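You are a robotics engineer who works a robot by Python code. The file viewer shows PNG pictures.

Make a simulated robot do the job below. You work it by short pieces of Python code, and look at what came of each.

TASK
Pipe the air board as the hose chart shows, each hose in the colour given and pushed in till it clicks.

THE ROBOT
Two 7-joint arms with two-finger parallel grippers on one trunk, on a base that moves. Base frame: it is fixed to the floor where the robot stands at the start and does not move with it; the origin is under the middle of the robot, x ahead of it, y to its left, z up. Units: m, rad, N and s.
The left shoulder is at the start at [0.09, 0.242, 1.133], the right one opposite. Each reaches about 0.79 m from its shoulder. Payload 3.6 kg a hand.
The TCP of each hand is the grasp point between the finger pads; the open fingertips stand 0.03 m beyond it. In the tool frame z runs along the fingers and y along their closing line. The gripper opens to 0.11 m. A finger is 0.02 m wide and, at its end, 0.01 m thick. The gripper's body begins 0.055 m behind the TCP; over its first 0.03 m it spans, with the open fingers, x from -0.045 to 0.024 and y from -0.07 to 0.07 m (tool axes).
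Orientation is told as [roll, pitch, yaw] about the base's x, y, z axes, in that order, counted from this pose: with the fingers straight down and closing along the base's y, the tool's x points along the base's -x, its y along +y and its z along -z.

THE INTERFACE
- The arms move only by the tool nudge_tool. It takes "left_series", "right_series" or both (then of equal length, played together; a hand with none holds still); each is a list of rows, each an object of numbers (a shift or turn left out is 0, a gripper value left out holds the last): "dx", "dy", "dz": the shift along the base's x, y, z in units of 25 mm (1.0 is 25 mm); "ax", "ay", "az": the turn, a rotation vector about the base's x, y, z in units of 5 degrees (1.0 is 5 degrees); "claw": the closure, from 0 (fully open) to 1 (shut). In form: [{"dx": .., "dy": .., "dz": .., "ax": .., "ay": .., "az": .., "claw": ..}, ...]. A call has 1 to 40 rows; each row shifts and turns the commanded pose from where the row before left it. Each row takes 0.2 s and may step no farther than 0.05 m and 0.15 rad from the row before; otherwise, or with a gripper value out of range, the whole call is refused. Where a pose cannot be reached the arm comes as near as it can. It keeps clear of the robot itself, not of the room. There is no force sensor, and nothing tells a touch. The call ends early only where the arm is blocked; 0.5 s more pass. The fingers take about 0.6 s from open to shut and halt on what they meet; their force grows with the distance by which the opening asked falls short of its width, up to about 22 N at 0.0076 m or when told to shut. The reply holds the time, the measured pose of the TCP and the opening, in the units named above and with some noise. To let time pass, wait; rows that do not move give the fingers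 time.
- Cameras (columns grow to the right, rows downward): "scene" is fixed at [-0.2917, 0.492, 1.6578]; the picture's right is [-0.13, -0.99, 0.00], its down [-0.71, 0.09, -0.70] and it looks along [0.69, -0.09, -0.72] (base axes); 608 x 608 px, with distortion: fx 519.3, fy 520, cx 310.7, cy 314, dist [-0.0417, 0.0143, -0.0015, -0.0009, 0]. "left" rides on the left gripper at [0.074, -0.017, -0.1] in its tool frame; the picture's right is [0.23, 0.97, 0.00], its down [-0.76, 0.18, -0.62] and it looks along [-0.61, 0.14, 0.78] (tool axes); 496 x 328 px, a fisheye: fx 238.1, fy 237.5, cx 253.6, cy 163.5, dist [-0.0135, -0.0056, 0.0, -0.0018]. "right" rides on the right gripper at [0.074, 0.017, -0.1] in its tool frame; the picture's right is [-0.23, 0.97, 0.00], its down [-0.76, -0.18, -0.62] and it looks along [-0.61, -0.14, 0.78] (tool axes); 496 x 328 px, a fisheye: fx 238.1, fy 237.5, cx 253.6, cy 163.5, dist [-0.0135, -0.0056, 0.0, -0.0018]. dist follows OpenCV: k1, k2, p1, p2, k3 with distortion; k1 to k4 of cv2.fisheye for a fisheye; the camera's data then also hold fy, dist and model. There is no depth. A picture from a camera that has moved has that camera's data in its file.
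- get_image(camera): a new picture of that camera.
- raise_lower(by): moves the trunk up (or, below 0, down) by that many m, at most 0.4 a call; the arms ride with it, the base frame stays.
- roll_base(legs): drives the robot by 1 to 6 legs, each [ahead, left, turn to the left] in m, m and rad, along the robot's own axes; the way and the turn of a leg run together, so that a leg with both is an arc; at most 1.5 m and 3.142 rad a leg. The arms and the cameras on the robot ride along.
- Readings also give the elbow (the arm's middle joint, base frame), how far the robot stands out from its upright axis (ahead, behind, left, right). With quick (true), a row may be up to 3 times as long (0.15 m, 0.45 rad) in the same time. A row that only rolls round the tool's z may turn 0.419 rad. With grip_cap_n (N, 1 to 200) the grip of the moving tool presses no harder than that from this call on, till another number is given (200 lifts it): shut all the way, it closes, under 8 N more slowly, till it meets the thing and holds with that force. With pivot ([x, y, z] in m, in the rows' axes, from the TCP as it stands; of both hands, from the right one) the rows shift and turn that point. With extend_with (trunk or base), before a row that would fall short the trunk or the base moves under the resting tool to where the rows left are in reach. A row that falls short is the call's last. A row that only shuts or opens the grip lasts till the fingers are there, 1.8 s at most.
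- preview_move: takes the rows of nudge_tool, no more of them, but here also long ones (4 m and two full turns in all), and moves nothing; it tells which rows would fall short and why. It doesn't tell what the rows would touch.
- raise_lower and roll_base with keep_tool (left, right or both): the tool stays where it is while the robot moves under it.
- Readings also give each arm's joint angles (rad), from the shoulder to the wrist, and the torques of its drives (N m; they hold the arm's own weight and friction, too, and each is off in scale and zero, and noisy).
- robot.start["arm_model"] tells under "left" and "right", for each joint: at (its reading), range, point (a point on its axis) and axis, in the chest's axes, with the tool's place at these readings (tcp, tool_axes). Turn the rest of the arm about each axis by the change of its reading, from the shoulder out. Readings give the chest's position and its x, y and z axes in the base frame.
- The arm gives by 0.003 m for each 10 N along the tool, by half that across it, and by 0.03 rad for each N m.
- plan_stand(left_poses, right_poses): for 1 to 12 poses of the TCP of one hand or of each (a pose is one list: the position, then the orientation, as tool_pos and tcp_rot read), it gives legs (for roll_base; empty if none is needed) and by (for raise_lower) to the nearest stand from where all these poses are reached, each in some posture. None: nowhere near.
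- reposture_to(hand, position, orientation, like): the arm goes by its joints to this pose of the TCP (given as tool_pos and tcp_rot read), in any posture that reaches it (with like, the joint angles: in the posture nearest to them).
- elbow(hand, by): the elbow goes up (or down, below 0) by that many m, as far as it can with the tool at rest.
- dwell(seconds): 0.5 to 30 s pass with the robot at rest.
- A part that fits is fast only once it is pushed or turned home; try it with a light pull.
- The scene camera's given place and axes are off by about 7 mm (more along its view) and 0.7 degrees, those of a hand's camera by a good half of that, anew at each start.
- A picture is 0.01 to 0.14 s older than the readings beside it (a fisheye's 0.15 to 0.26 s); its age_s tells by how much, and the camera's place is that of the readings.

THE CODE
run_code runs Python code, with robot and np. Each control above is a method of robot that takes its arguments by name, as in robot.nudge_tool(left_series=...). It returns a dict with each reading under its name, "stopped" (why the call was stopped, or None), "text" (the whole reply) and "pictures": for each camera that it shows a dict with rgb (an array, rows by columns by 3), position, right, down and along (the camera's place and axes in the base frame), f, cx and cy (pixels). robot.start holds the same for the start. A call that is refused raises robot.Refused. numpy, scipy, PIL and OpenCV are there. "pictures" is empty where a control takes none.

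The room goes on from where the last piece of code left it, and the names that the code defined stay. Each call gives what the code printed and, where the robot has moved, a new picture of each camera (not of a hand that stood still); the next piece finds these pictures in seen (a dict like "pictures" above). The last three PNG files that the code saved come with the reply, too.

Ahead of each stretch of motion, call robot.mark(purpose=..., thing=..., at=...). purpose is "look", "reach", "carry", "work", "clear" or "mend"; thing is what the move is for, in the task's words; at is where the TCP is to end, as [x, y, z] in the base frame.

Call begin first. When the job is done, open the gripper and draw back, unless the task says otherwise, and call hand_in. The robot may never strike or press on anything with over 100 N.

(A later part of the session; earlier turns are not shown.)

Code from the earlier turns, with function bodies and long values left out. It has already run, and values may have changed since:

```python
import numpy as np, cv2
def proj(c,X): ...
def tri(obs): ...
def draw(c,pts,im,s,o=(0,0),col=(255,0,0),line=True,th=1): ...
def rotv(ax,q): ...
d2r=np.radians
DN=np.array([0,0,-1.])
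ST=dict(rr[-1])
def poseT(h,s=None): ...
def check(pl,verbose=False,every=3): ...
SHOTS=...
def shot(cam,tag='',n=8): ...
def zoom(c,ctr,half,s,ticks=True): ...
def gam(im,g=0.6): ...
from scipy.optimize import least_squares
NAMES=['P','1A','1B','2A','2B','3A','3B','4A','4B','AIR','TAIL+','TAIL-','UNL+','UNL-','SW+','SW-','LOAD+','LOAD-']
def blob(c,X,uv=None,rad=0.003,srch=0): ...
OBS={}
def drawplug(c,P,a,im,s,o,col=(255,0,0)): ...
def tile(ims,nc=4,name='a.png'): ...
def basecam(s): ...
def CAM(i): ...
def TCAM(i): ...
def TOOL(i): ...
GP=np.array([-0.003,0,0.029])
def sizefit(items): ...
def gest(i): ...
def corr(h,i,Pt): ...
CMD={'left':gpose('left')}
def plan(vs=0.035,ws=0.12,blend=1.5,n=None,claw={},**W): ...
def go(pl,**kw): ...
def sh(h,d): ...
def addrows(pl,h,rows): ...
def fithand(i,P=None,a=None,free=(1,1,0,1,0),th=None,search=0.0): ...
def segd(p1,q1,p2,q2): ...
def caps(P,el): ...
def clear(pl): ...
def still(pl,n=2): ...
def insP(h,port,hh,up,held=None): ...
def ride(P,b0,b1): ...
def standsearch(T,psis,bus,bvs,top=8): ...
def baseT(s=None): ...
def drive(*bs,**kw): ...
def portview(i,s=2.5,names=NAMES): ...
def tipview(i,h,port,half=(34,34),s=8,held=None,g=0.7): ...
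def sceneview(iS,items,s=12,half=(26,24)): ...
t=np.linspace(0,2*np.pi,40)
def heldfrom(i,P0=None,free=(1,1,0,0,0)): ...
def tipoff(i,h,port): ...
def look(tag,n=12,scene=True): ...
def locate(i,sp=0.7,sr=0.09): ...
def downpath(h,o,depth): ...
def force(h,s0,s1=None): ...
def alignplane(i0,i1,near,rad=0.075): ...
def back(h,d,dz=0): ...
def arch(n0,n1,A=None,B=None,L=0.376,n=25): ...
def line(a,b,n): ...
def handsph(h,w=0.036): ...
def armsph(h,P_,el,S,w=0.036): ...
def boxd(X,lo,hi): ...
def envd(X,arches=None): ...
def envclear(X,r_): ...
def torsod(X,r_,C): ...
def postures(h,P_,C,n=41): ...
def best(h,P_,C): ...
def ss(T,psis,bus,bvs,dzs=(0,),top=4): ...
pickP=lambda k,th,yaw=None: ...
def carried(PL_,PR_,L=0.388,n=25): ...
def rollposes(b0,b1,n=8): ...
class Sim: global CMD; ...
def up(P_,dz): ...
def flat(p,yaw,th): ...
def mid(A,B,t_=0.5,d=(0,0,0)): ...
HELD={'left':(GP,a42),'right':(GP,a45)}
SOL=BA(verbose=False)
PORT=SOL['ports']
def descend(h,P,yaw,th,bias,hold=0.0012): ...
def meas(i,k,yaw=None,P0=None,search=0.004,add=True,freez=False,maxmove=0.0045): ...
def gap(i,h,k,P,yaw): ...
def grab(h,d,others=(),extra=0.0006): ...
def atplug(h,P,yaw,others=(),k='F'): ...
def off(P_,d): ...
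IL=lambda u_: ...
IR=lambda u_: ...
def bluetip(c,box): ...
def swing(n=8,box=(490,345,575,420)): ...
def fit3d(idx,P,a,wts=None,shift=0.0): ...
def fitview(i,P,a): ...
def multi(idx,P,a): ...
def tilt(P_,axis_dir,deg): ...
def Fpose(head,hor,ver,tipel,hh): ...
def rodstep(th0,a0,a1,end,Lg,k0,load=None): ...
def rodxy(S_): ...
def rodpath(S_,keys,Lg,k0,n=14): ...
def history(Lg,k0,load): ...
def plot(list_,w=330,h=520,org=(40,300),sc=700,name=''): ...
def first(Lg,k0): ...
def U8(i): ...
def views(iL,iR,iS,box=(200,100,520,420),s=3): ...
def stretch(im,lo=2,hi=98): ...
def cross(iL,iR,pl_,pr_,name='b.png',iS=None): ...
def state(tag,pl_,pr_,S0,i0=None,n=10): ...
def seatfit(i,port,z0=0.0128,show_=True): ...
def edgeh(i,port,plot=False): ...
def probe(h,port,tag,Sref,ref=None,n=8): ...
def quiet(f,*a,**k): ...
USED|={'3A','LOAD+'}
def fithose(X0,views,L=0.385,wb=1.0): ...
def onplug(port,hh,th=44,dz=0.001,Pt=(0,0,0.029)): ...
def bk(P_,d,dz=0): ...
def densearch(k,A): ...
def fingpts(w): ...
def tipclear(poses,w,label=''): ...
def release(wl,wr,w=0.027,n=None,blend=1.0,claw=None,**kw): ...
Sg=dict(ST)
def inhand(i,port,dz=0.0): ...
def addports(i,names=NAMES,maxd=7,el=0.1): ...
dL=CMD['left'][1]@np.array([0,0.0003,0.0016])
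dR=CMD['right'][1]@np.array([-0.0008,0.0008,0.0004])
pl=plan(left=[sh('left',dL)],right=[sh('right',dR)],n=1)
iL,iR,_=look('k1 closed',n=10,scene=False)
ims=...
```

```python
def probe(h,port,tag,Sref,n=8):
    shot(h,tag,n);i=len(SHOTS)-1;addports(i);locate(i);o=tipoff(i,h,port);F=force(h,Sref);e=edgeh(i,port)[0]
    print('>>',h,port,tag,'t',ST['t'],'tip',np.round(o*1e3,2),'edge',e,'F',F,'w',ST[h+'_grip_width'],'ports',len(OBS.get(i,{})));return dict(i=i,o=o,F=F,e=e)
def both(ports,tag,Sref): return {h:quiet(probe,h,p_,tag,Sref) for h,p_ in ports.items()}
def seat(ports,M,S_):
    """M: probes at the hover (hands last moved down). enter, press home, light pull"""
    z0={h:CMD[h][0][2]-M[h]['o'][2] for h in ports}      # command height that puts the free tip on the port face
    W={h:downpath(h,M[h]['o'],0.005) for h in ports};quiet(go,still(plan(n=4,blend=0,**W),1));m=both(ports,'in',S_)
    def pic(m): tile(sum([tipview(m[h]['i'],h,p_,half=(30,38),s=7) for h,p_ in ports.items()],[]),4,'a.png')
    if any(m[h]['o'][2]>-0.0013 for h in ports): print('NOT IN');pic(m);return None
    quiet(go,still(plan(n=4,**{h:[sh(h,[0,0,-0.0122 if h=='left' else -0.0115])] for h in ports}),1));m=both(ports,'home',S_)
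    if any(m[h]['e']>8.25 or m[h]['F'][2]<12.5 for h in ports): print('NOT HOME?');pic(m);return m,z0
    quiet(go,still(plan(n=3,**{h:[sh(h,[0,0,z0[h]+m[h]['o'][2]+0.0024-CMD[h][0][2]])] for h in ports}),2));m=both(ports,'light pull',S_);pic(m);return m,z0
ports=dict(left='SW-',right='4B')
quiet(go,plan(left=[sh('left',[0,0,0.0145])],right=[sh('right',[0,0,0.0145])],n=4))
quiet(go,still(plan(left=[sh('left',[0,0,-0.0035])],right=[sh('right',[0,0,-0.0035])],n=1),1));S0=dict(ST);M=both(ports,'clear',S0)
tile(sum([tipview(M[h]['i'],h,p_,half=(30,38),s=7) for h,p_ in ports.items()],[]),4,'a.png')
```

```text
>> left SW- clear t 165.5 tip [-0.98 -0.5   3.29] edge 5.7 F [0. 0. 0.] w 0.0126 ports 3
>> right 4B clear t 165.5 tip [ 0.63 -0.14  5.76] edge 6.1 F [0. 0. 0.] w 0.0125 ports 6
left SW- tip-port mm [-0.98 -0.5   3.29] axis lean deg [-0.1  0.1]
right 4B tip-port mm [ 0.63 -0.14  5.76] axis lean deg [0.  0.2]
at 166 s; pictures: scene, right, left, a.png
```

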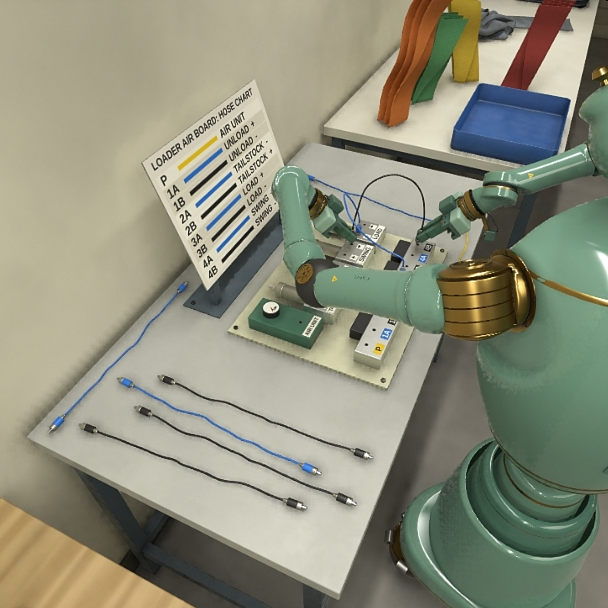

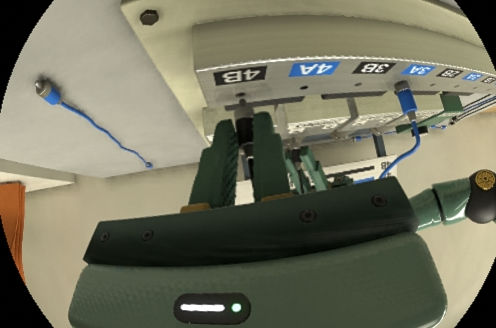

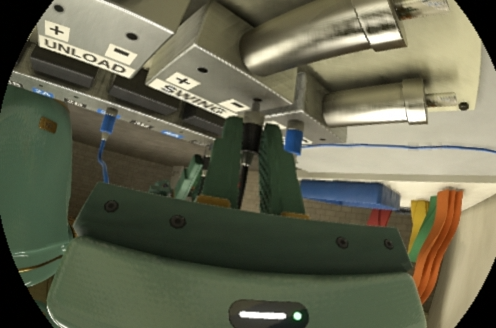

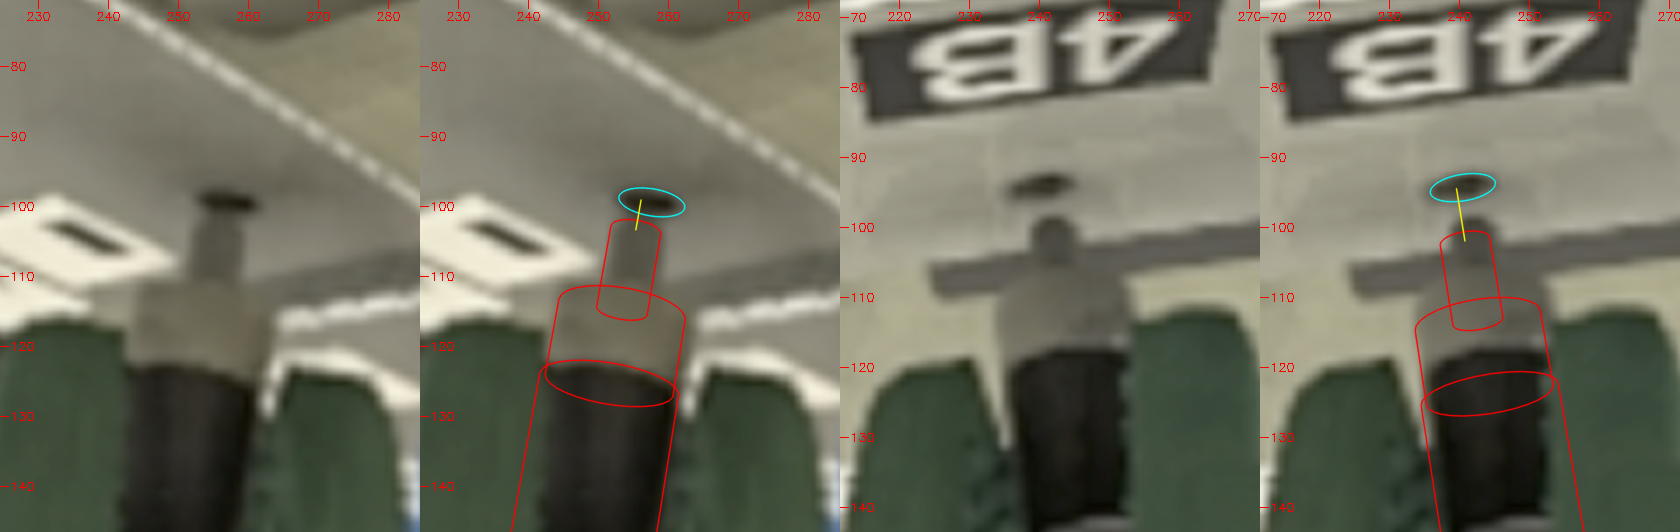

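```python
iL,iR,iS=look('k1 clear',n=20)
for i in (iL,iR): addports(i);locate(i)
p,R=TOOL(iR);P,a=HELD['right'];Pw=p+R@P;aw=R@a
ims=[]
for i,hf,s_ in((iR,(30,42),10),(iS,(18,25),17)):
    c=CAM(i);im,o=zoom(c,proj(c,Pw)[0],hf,s_);im=gam(im,.65);ims.append(im.copy())
    if i==iS: drawplug(c,Pw,aw,im,s_,o);ims.append(im)
tile(ims,3,'a.png')
```

```text
shot 133 left k1 clear
shot 134 right k1 clear
shot 135 scene k1 clear
shot 133 ports ['2A', '2B', 'LOAD-'] median off [-1.14  0.39]
  located 133 [ 0.93 -0.26  0.08  0.01  0.06 -0.04] rms px 0.07
shot 134 ports ['1A', '1B', '2A', '2B', '3B', '4A'] median off [ 0.29 -0.31]
  located 134 [-0.12  0.34  0.35 -0.02 -0.   -0.03] rms px 0.10
at 166 s; pictures: a.png
```

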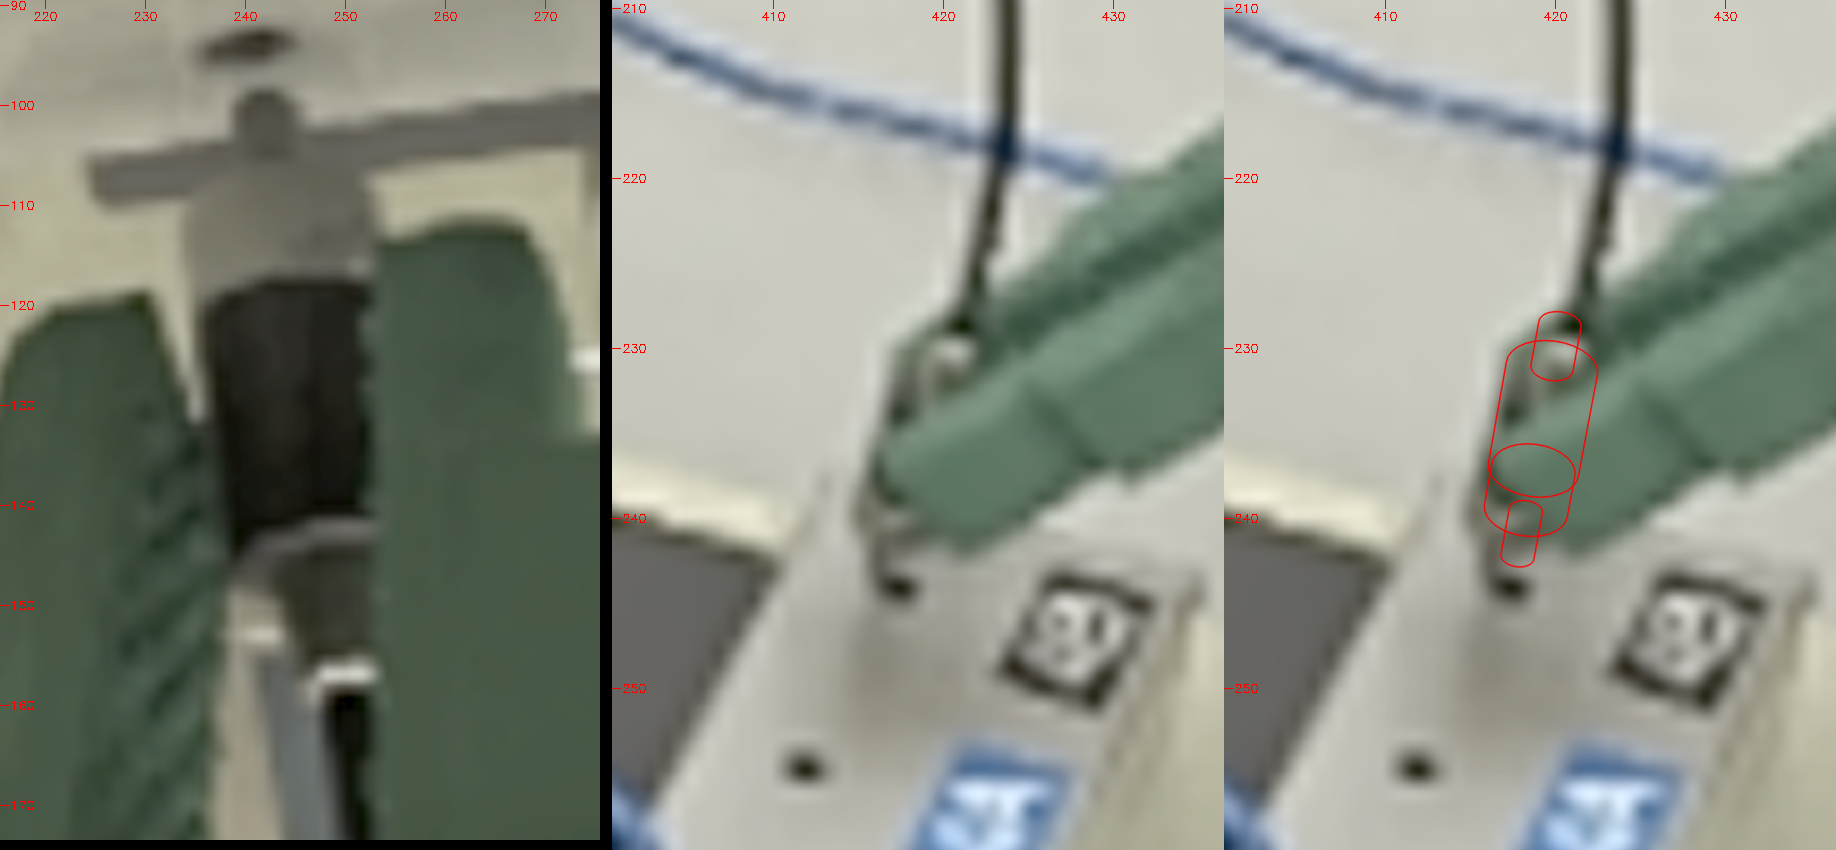

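```python
cR,cS=CAM(iR),CAM(iS)
Tp,r1_=tri([(cR,241.9,100.3),(cS,416.6,242.6)]);Tl,r2_=tri([(cR,250.0,157.5),(cS,421.0,228.9)])
print(Tp,Tl,r1_,r2_,np.linalg.norm(Tp-Tl));a_=(Tp-Tl)/np.linalg.norm(Tp-Tl);print('lean',np.degrees(a_[:2]),'tip-port',(Tp-PORT['4B'])*1e3)
p,R=TOOL(iR);Pc=Tp-a_*0.0212;print(R.T@(Pc-p)*1e3,np.degrees(np.arctan2((R.T@a_)[0],(R.T@a_)[2])),np.degrees(np.arcsin((R.T@a_)[1])))
res=[]
for th in(25,30,35):
    a0=np.array([np.sin(d2r(th)),0,np.cos(d2r(th))]);P0=R.T@(Pc-p);res.append(fithand(iR,P0,a0,free=(1,1,1,0,1)))
ims=[r[2] for r in res]
for c,hf,s_ in((cR,(30,40),7),(cS,(18,24),12)):
    im,o=zoom(c,proj(c,Pc)[0],hf,s_);im=gam(im,0.7);drawplug(c,Pc,a_,im,s_,o);draw(c,PORT['4B']+0.0032*np.c_[np.cos(t),np.sin(t),0*t],im,s_,o,(0,255,255));ims.append(im)
tile(ims,3,'a.png')
```

```text
[0.3104 0.0049 0.8488] [0.3118 0.0005 0.8903] [np.float64(0.0003849506319706572), np.float64(0.0003849506319705085)] [np.float64(0.001036630094557112), np.float64(0.0010366300945570614)] 0.04168647816005741
lean [-1.9251  6.0798] tip-port [-0.2141  2.3008  3.9743]
[-0.051  -0.2554 29.7299] 38.18921381197304 0.946670298618467
shot 134 in hand P [-3.23 -1.4  37.11] theta 39.1 side 0.0 rms 16.7
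shot 134 in hand P [-3.22 -1.4  37.11] theta 39.2 side 0.0 rms 16.7
shot 134 in hand P [-3.18 -1.38 37.03] theta 39.2 side 0.0 rms 16.7
at 166 s; pictures: a.png
```

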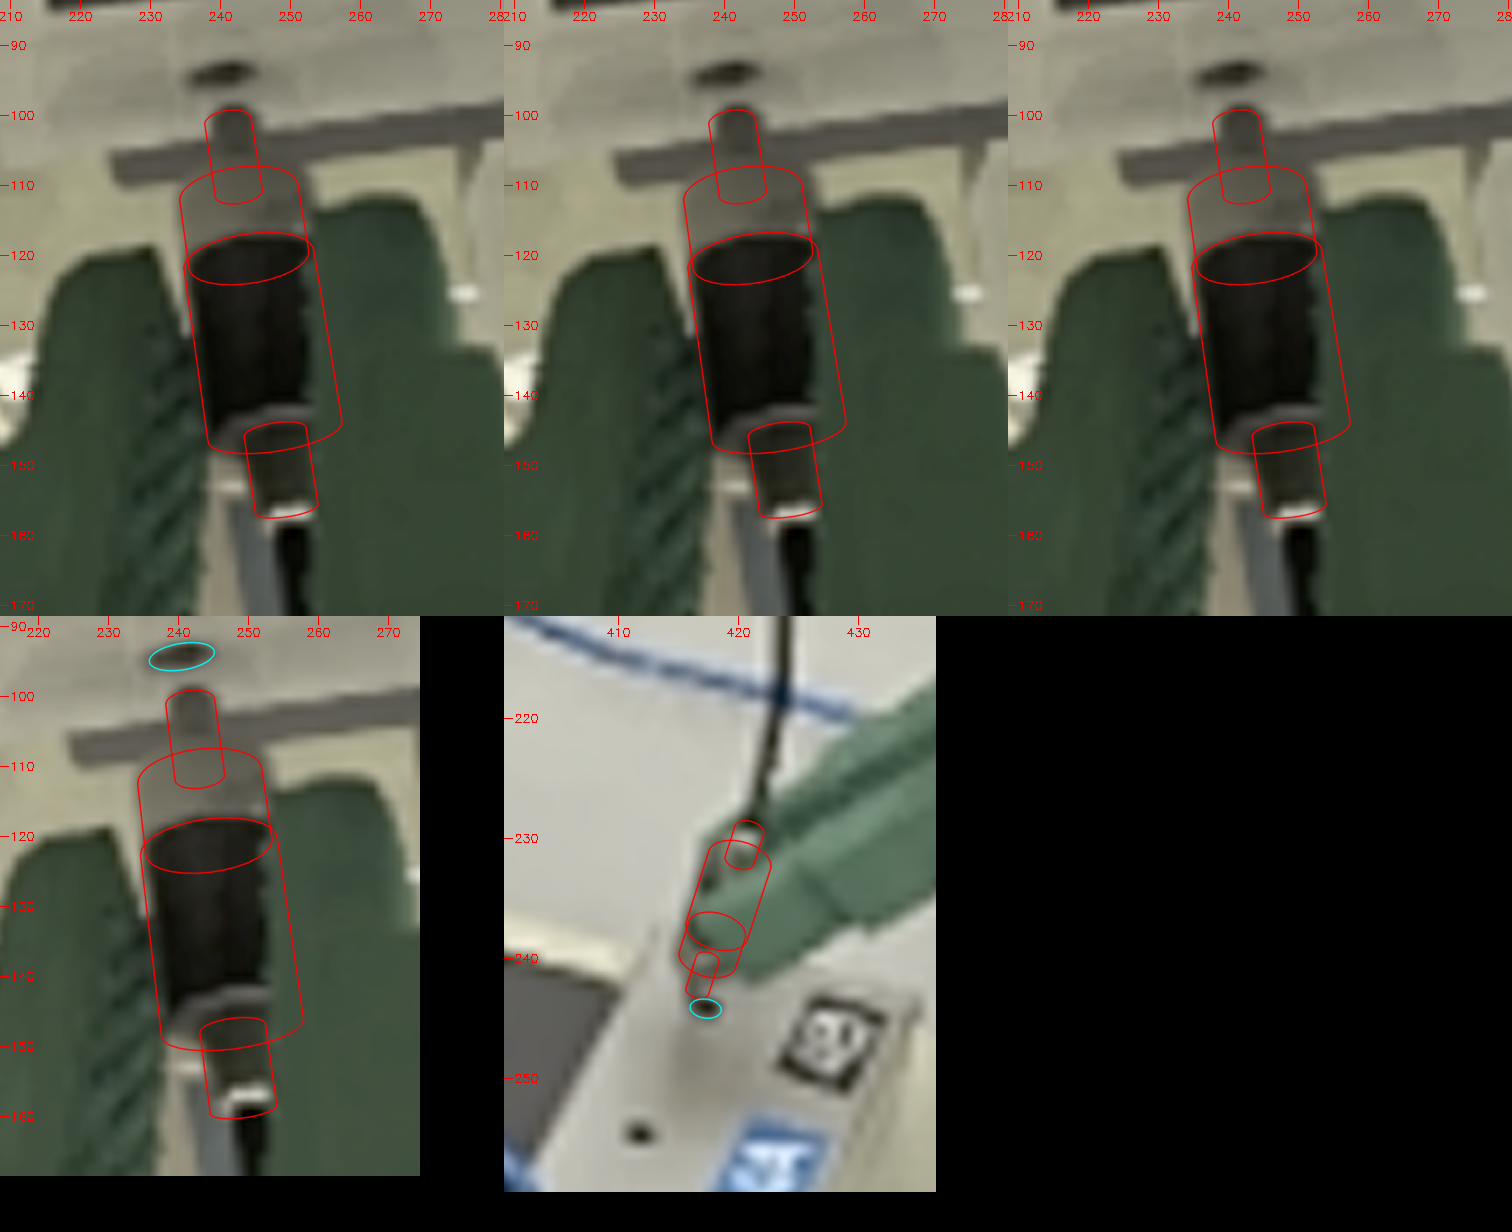

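```python
ims=[]
for i in(130,134):
    c=TCAM(i);im,o=zoom(c,(246,131),(20,38),11);ims.append(gam(im,.6))
P0,a0=HELD['right']
def cand(th,al,pp):
    a=np.array([np.sin(d2r(th)),0,np.cos(d2r(th))]);n=np.array([a[2],0,-a[0]]);return np.array([P0[0],0.0001,P0[2]])+a*al*1e-3+n*pp*1e-3,a
im=ims[0].copy();drawplug(c,P0+[0,0.0004,0],a0,im,11,o);ims.append(im)
P1,a1=cand(32,1.2,-1.5);im=ims[1].copy();drawplug(c,P1,a1,im,11,o);ims.append(im)
tile(ims,4,'a.png')
```

```text
at 166 s; pictures: a.png
```

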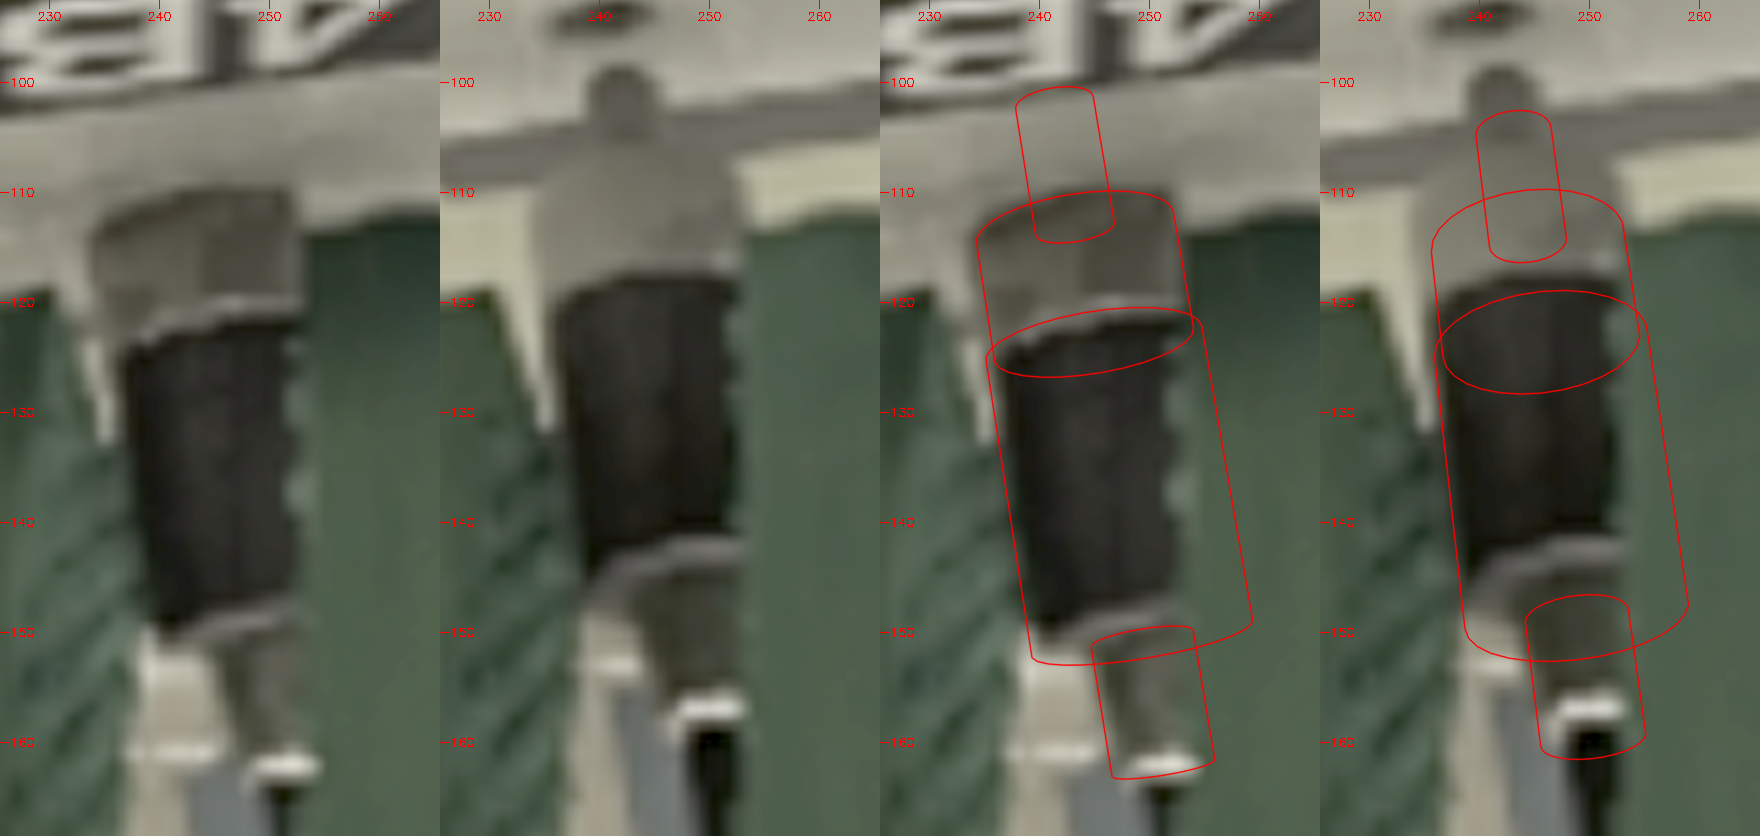

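```python
c=TCAM(134)
def feats(P,a):
    n=np.array([a[2],0,-a[0]]);v=c['position']-P;v-=a*(v@a);v/=np.linalg.norm(v)
    return proj(c,[P+a*0.0128+v*0.0063,P+a*0.005+v*0.0065,P-a*0.0125+v*0.0063,P-a*0.021+v*0.0025,P+a*0.0212+v*0.002])[:,1]
f0=feats(P0,a0);b0=np.r_[np.array([109.7,121.4,147.5,162.1])-f0[:4],-0.3];print(f0,b0)
obs=np.array([106.6,117.3,141.3,156.8,98.6]);p,R=TOOL(134)
for ppf in(0,-1,-2,-3,-4):
    o=least_squares(lambda x:(feats(*cand(x[0],x[1],ppf))+b0-obs)*[0.5,1,1,1,1],[35,1]);P1,a1=cand(*o.x,ppf);Pw=p+R@P1;aw=R@a1
    print(ppf,o.x.round(1),o.fun.round(2),'P',np.round(P1*1e3,1),'tip-port',np.round((Pw+aw*0.0212-PORT['4B'])*1e3,1),'scene tip/tail',proj(cS,[Pw+aw*0.0212,Pw-aw*0.021]).round(1).tolist())
```

```text
[110.1488 121.432  148.3472 162.7094 100.856 ] [-0.4488 -0.032  -0.8472 -0.6094 -0.3   ]
0 [36.5  2.5] [-0.23 -0.38  0.29 -0.02  0.2 ] P [ 0.3  0.1 30.1] tip-port [-0.4  3.   3.5] scene tip/tail [[416.3, 242.9], [421.2, 229.6]]
-1 [37.3  2.9] [-0.19 -0.29  0.33 -0.13  0.17] P [-0.2  0.1 31.1] tip-port [-0.5  3.7  3.2] scene tip/tail [[416.0, 242.9], [420.6, 229.6]]
-2 [38.   3.3] [-0.15 -0.2   0.37 -0.24  0.14] P [-0.7  0.1 32. ] tip-port [-0.6  4.4  2.9] scene tip/tail [[415.7, 243.0], [420.1, 229.6]]
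-3 [38.8  3.7] [-0.11 -0.11  0.4  -0.35  0.12] P [-1.2  0.1 32.9] tip-port [-0.8  5.1  2.5] scene tip/tail [[415.4, 243.1], [419.5, 229.6]]
-4 [39.5  4. ] [-0.07 -0.02  0.44 -0.47  0.1 ] P [-1.7  0.1 33.8] tip-port [-0.9  5.8  2.2] scene tip/tail [[415.1, 243.1], [419.0, 229.6]]
at 166 s; pictures: none, as the robot has not moved
```

```python
HELD['right']=cand(36.5,2.5,0)
def align(h,i,port,up_,rot=True):
    """command that stands the held plug upright with its tip up_ above the port, from picture i"""
    P,a=HELD[h];p,R=TOOL(i);aw=R@a;ax=np.cross(aw,DN);D=rotv(ax/np.linalg.norm(ax),np.arcsin(np.linalg.norm(ax))) if rot else np.eye(3)
    g=p+R@GP;g2=PORT[port]+[0,0,up_]-D@R@(P+a*0.0212-GP);return (CMD[h][0]+g2-g,D@CMD[h][1])
tR=align('right',iR,'4B',0.003);tL=align('left',iL,'SW-',0.0022,False);print(tR[0]-CMD['right'][0],tL[0]-CMD['left'][0])
pl=plan(right=[up(mid(CMD['right'],tR,0.8),0.003),tR],left=[tL],n=3,blend=0);check(pl);quiet(go,still(pl,2));S0=dict(ST);M=both(ports,'hover',S0)
shot('scene','k1 hover2',16);iS=len(SHOTS)-1
tile(sum([tipview(M[h]['i'],h,p_,half=(30,38),s=7) for h,p_ in ports.items()],[]),4,'a.png');tile(sceneview(iS,[(M['right']['i'],'right','4B')]),2,'b.png')
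```

```text
[-0.0002  0.0004 -0.0005] [ 0.001   0.0005 -0.0011]
right rows 3 bad [] min margin 0.28 max d 0.451 end q [ 2.    0.2  -2.13  1.65 -1.86  0.54 -2.72] elbow [ 0.43 -0.36  1.19]
left rows 3 bad [] min margin 0.58 max d 0.560 end q [ 1.19  0.53 -0.64  0.95  2.28 -2.06 -0.78] elbow [-0.06  0.1   1.  ]
preview: every row is in reach
>> left SW- hover t 167.3 tip [ 0.34 -0.27  1.36] edge 6.9 F [0. 0. 0.] w 0.0126 ports 6
>> right 4B hover t 167.3 tip [-1.88 -0.01  2.95] edge 11.6 F [0. 0. 0.] w 0.0125 ports 7
shot 138 scene k1 hover2
left SW- tip-port mm [ 0.34 -0.27  1.36] axis lean deg [-0.  -0.1]
right 4B tip-port mm [-1.88 -0.01  2.95] axis lean deg [0.4 0.2]
at 167 s; pictures: scene, right, a.png, b.png
```

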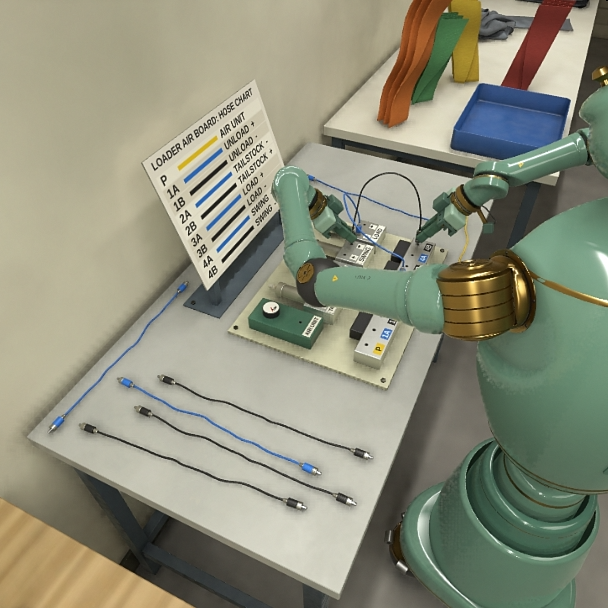

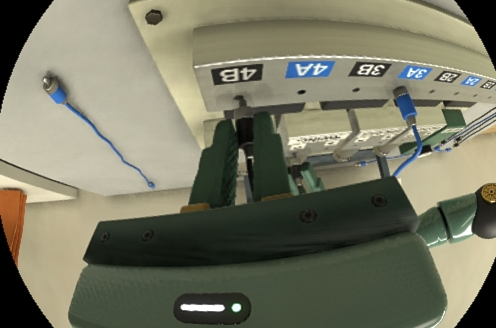

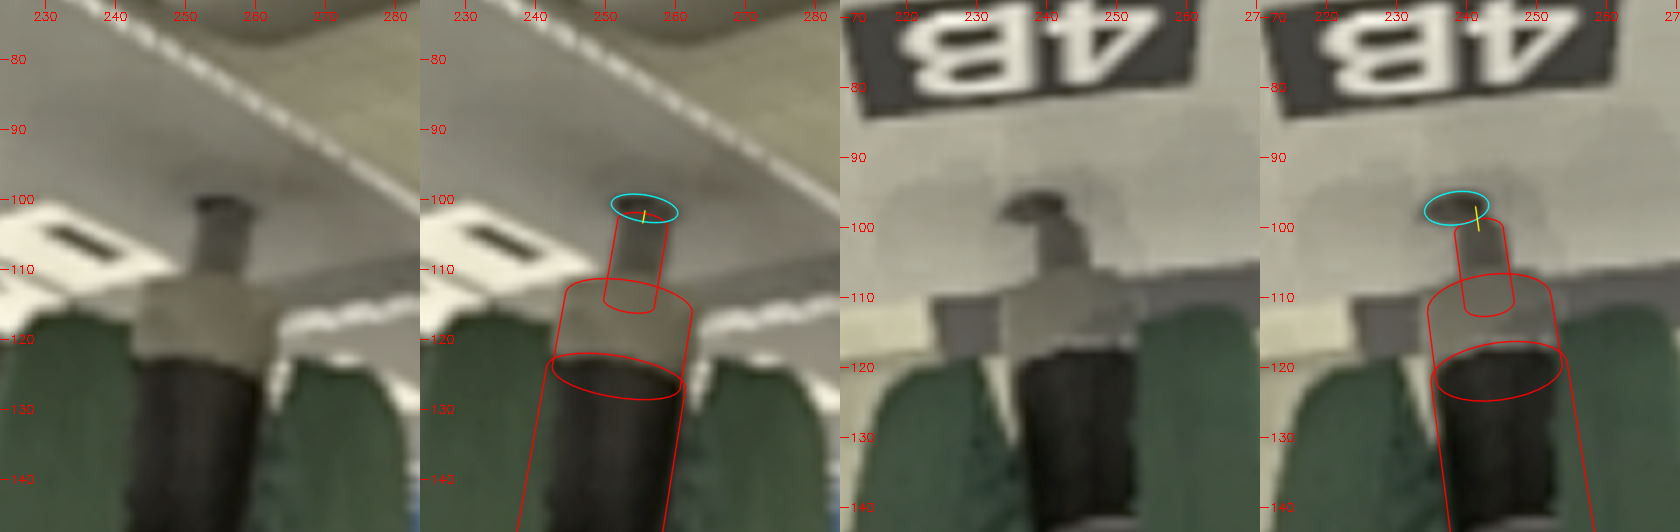

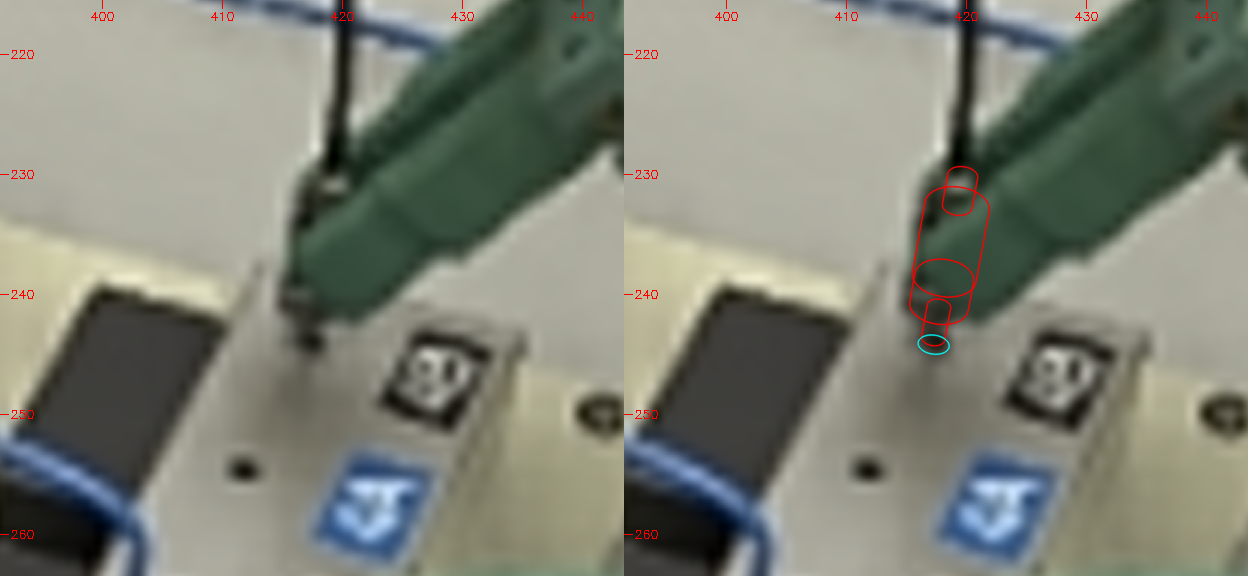

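```python
M['right']['o']=np.array([-0.0017,0.0004,0.0029])
r=seat(ports,M,S0)
```

```text
>> left SW- in t 168.5 tip [ 0.16 -0.33 -2.  ] edge 10.5 F [-0.7 -0.8  5.4] w 0.0126 ports 6
>> right 4B in t 168.5 tip [-0.37  0.89 -2.61] edge 11.3 F [-0.8  2.6  5.4] w 0.0125 ports 5
>> left SW- home t 169.6 tip [ 0.19 -0.66 -8.43] edge 7.7 F [-3.7 -0.9 15.4] w 0.0126 ports 4
>> right 4B home t 169.6 tip [-0.29  0.78 -8.62] edge 8.0 F [ 1.4  0.3 17. ] w 0.0125 ports 5
>> left SW- light pull t 170.7 tip [ 0.07 -0.55 -8.23] edge 8.0 F [-0.7 -1.1 -5.1] w 0.0126 ports 6
>> right 4B light pull t 170.7 tip [-0.08  0.31 -8.31] edge 8.4 F [-2.8 -1.5 -1.9] w 0.0125 ports 5
left SW- tip-port mm [ 0.07 -0.55 -8.23] axis lean deg [-0.2 -0.1]
right 4B tip-port mm [-0.08  0.31 -8.31] axis lean deg [-0.2 -0.2]
at 171 s; pictures: scene, right, left, a.png
```

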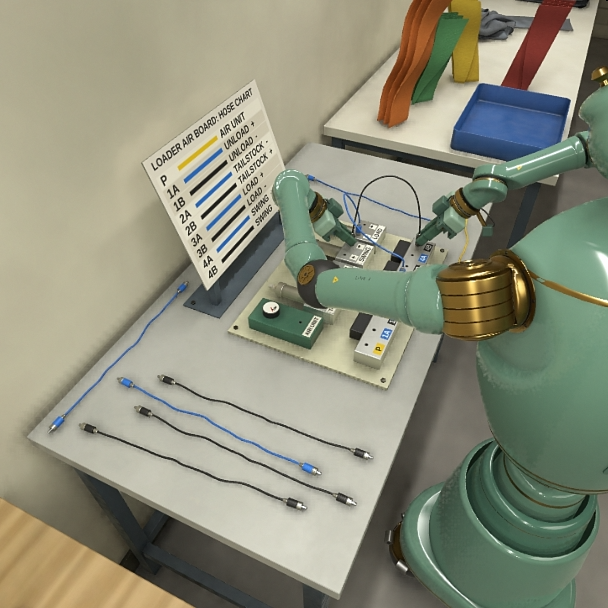

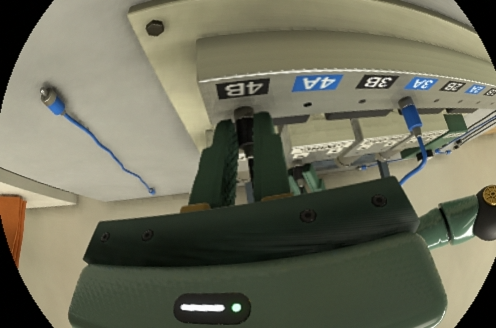

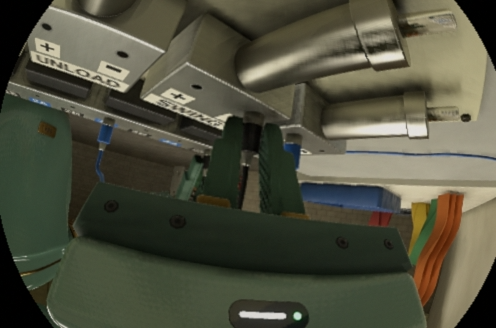

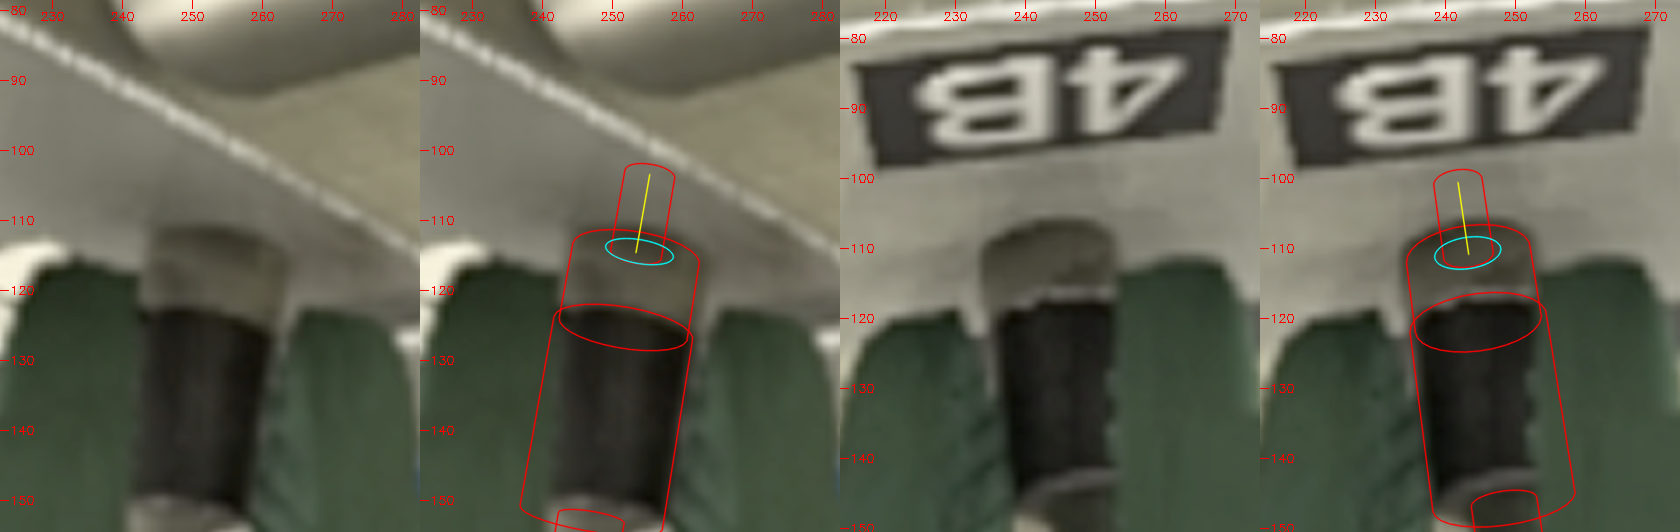

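```python
import linecache
keys=sorted([k for k in linecache.cache if k.startswith('code')],key=lambda k:int(k[4:]))
print(keys[:3],keys[-3:],len(keys))
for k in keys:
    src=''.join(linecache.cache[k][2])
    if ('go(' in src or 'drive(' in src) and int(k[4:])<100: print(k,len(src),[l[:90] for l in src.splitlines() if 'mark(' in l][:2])
```

```text
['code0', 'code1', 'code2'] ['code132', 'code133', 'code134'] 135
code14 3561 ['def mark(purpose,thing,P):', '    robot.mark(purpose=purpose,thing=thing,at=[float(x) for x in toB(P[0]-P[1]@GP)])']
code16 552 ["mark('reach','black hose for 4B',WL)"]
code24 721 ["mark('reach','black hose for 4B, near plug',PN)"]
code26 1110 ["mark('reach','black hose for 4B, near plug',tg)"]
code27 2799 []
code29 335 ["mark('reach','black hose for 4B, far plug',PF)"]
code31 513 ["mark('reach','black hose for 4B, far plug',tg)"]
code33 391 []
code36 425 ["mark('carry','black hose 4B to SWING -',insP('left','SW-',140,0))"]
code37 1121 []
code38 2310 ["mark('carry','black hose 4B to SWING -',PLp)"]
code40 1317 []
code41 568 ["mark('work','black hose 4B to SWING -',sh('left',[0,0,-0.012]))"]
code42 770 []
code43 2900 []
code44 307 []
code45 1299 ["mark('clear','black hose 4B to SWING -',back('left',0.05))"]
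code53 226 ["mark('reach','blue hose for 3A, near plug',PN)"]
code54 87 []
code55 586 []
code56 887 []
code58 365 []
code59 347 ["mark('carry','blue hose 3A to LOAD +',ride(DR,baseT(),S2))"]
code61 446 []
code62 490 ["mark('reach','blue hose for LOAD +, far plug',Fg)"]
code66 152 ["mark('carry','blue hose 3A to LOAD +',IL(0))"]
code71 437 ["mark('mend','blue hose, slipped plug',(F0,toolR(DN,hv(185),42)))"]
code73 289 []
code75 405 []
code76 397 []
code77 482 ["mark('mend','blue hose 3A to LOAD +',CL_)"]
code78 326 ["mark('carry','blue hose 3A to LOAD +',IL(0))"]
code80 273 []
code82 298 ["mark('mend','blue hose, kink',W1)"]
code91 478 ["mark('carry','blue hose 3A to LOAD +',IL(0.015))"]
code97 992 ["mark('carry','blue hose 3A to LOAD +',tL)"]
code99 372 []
at 171 s; pictures: none, as the robot has not moved
```

```python
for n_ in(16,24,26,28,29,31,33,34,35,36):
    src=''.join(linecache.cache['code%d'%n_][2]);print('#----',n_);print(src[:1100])
for i in(8,10,12,14,16,18,19,20):
    s=SHOTS[i];print(i,s['cam'],s['tag'],baseT(s['st']),{h:(np.round(poseT(h,s['st'])[0],3),np.round(s['st'][h+'_joint angles'],2)) for h in CMD})
```

```text
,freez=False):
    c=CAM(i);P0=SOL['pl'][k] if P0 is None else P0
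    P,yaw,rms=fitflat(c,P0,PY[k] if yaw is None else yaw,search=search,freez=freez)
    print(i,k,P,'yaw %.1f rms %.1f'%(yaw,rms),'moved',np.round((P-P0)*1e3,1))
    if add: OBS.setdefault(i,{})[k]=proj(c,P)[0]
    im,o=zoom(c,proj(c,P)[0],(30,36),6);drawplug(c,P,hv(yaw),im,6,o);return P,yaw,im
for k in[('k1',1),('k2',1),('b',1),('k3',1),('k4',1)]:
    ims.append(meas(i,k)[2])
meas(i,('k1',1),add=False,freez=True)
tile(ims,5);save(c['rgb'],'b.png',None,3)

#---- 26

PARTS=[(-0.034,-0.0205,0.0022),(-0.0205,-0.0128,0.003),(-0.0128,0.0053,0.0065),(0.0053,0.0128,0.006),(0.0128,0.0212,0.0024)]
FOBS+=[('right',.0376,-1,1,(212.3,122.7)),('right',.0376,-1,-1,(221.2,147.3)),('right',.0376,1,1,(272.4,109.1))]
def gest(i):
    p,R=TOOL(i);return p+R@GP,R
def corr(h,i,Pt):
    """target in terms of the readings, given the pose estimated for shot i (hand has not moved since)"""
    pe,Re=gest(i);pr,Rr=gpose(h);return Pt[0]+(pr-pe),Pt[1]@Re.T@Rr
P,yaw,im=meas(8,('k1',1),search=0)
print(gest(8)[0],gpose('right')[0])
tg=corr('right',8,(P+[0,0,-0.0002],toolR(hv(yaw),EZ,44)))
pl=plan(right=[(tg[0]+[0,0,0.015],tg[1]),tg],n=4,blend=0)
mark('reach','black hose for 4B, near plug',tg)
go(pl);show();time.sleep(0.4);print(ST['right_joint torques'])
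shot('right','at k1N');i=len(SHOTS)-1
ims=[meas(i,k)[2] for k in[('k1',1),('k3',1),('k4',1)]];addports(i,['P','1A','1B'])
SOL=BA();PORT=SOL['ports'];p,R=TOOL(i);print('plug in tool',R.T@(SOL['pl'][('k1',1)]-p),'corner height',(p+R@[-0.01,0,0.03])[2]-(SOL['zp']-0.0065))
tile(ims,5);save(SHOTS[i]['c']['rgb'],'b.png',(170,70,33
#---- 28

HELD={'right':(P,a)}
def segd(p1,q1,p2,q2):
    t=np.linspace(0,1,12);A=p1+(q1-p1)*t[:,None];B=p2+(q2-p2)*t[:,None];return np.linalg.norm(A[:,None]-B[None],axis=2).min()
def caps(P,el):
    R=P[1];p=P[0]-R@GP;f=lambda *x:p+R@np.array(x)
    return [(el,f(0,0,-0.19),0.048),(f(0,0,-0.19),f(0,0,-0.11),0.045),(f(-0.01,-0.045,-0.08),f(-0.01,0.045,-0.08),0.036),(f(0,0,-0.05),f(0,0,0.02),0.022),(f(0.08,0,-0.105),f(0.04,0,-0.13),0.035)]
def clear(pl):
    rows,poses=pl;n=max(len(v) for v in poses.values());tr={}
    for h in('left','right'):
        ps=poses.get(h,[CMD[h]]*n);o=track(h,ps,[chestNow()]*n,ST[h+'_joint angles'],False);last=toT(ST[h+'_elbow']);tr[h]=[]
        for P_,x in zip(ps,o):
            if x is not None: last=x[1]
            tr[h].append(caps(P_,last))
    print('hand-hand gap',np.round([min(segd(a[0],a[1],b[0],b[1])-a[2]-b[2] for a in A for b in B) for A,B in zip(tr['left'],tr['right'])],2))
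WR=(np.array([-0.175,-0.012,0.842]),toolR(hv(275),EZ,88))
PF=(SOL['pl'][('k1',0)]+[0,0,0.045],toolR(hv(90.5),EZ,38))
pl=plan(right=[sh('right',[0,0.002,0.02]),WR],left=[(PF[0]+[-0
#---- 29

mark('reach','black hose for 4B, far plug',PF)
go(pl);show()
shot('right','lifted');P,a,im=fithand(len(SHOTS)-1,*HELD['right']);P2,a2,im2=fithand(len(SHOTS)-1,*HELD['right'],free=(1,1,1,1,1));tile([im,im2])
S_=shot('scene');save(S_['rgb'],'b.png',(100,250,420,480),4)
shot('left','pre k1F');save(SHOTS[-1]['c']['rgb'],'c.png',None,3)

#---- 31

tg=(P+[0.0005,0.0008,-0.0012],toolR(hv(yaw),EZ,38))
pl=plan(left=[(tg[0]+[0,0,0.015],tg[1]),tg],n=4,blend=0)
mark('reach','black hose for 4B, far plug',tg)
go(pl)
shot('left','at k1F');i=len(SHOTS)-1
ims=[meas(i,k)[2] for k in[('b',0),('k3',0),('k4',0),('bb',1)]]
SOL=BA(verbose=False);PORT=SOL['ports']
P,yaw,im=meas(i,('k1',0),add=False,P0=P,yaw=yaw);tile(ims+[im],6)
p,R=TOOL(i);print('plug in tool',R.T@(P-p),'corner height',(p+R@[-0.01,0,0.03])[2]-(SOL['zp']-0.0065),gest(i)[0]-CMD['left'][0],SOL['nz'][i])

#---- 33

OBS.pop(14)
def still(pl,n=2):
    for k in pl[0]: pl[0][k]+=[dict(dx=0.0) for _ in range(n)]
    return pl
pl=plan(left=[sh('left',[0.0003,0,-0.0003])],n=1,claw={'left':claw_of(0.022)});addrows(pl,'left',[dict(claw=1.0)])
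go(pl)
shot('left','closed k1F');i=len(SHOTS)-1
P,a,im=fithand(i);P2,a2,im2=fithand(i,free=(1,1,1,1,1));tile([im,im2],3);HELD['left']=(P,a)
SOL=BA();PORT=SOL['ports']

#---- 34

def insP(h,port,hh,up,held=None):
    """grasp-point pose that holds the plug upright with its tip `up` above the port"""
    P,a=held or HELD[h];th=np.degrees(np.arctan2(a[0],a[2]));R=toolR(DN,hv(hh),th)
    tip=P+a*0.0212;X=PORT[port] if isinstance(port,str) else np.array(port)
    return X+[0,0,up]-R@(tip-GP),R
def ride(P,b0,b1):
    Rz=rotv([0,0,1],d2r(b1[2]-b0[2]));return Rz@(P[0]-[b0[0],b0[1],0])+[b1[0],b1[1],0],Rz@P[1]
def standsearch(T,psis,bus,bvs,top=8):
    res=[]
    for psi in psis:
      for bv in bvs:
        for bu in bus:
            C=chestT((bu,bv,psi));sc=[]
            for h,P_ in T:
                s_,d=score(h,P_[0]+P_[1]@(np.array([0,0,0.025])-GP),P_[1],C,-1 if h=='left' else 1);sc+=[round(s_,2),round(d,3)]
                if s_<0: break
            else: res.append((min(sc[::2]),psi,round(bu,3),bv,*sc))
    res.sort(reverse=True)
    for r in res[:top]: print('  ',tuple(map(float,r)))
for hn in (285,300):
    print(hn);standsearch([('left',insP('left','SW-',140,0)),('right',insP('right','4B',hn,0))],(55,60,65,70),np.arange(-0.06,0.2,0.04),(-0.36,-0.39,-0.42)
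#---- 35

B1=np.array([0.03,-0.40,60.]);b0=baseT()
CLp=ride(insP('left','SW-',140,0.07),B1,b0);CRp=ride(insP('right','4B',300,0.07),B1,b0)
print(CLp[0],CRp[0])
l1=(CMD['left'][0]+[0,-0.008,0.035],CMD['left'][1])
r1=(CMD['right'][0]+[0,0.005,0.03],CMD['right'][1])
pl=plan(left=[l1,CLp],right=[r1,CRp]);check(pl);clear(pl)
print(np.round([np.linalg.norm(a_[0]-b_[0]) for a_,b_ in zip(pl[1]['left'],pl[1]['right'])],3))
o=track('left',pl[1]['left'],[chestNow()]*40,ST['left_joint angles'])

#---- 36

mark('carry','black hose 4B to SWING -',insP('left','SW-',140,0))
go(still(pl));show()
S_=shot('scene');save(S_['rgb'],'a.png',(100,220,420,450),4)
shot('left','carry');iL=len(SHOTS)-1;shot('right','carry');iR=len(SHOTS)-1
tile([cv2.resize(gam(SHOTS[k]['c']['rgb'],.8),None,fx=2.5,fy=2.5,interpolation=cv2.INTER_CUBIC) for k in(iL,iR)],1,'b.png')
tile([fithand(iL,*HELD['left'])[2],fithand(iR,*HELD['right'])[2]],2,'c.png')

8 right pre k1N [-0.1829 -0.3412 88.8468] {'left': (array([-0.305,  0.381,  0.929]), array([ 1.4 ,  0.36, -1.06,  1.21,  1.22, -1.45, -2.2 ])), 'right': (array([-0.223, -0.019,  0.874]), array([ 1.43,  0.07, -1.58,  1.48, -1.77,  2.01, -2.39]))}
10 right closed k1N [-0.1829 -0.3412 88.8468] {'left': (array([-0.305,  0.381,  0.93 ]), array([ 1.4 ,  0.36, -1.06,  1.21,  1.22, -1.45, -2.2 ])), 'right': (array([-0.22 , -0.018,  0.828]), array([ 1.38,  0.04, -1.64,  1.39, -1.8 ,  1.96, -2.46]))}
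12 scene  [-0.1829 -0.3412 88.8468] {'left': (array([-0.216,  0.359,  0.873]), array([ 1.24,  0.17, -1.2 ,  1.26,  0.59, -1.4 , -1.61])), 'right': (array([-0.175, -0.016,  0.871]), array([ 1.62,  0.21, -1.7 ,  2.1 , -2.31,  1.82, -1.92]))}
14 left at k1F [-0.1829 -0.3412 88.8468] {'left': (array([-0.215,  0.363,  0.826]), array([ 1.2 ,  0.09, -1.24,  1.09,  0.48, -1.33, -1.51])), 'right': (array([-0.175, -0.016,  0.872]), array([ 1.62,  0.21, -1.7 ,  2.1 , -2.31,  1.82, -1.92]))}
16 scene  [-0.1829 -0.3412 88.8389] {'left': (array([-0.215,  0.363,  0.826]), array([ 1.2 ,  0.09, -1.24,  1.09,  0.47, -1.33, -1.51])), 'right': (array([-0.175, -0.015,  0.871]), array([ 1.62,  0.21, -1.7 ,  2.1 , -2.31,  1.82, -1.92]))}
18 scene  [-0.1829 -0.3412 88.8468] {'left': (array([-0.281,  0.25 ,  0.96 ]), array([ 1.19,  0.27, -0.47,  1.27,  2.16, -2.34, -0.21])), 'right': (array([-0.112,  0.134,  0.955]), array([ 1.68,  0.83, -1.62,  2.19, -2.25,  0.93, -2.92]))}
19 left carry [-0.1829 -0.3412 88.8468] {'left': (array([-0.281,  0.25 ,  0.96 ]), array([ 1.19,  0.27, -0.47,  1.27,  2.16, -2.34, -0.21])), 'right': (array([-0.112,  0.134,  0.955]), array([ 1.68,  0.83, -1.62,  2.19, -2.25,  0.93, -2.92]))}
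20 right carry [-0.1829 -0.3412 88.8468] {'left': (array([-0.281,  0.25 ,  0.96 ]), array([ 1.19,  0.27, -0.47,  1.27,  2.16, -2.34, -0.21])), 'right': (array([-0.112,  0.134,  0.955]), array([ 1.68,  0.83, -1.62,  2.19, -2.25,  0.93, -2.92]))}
at 171 s; pictures: none, as the robot has not moved
```

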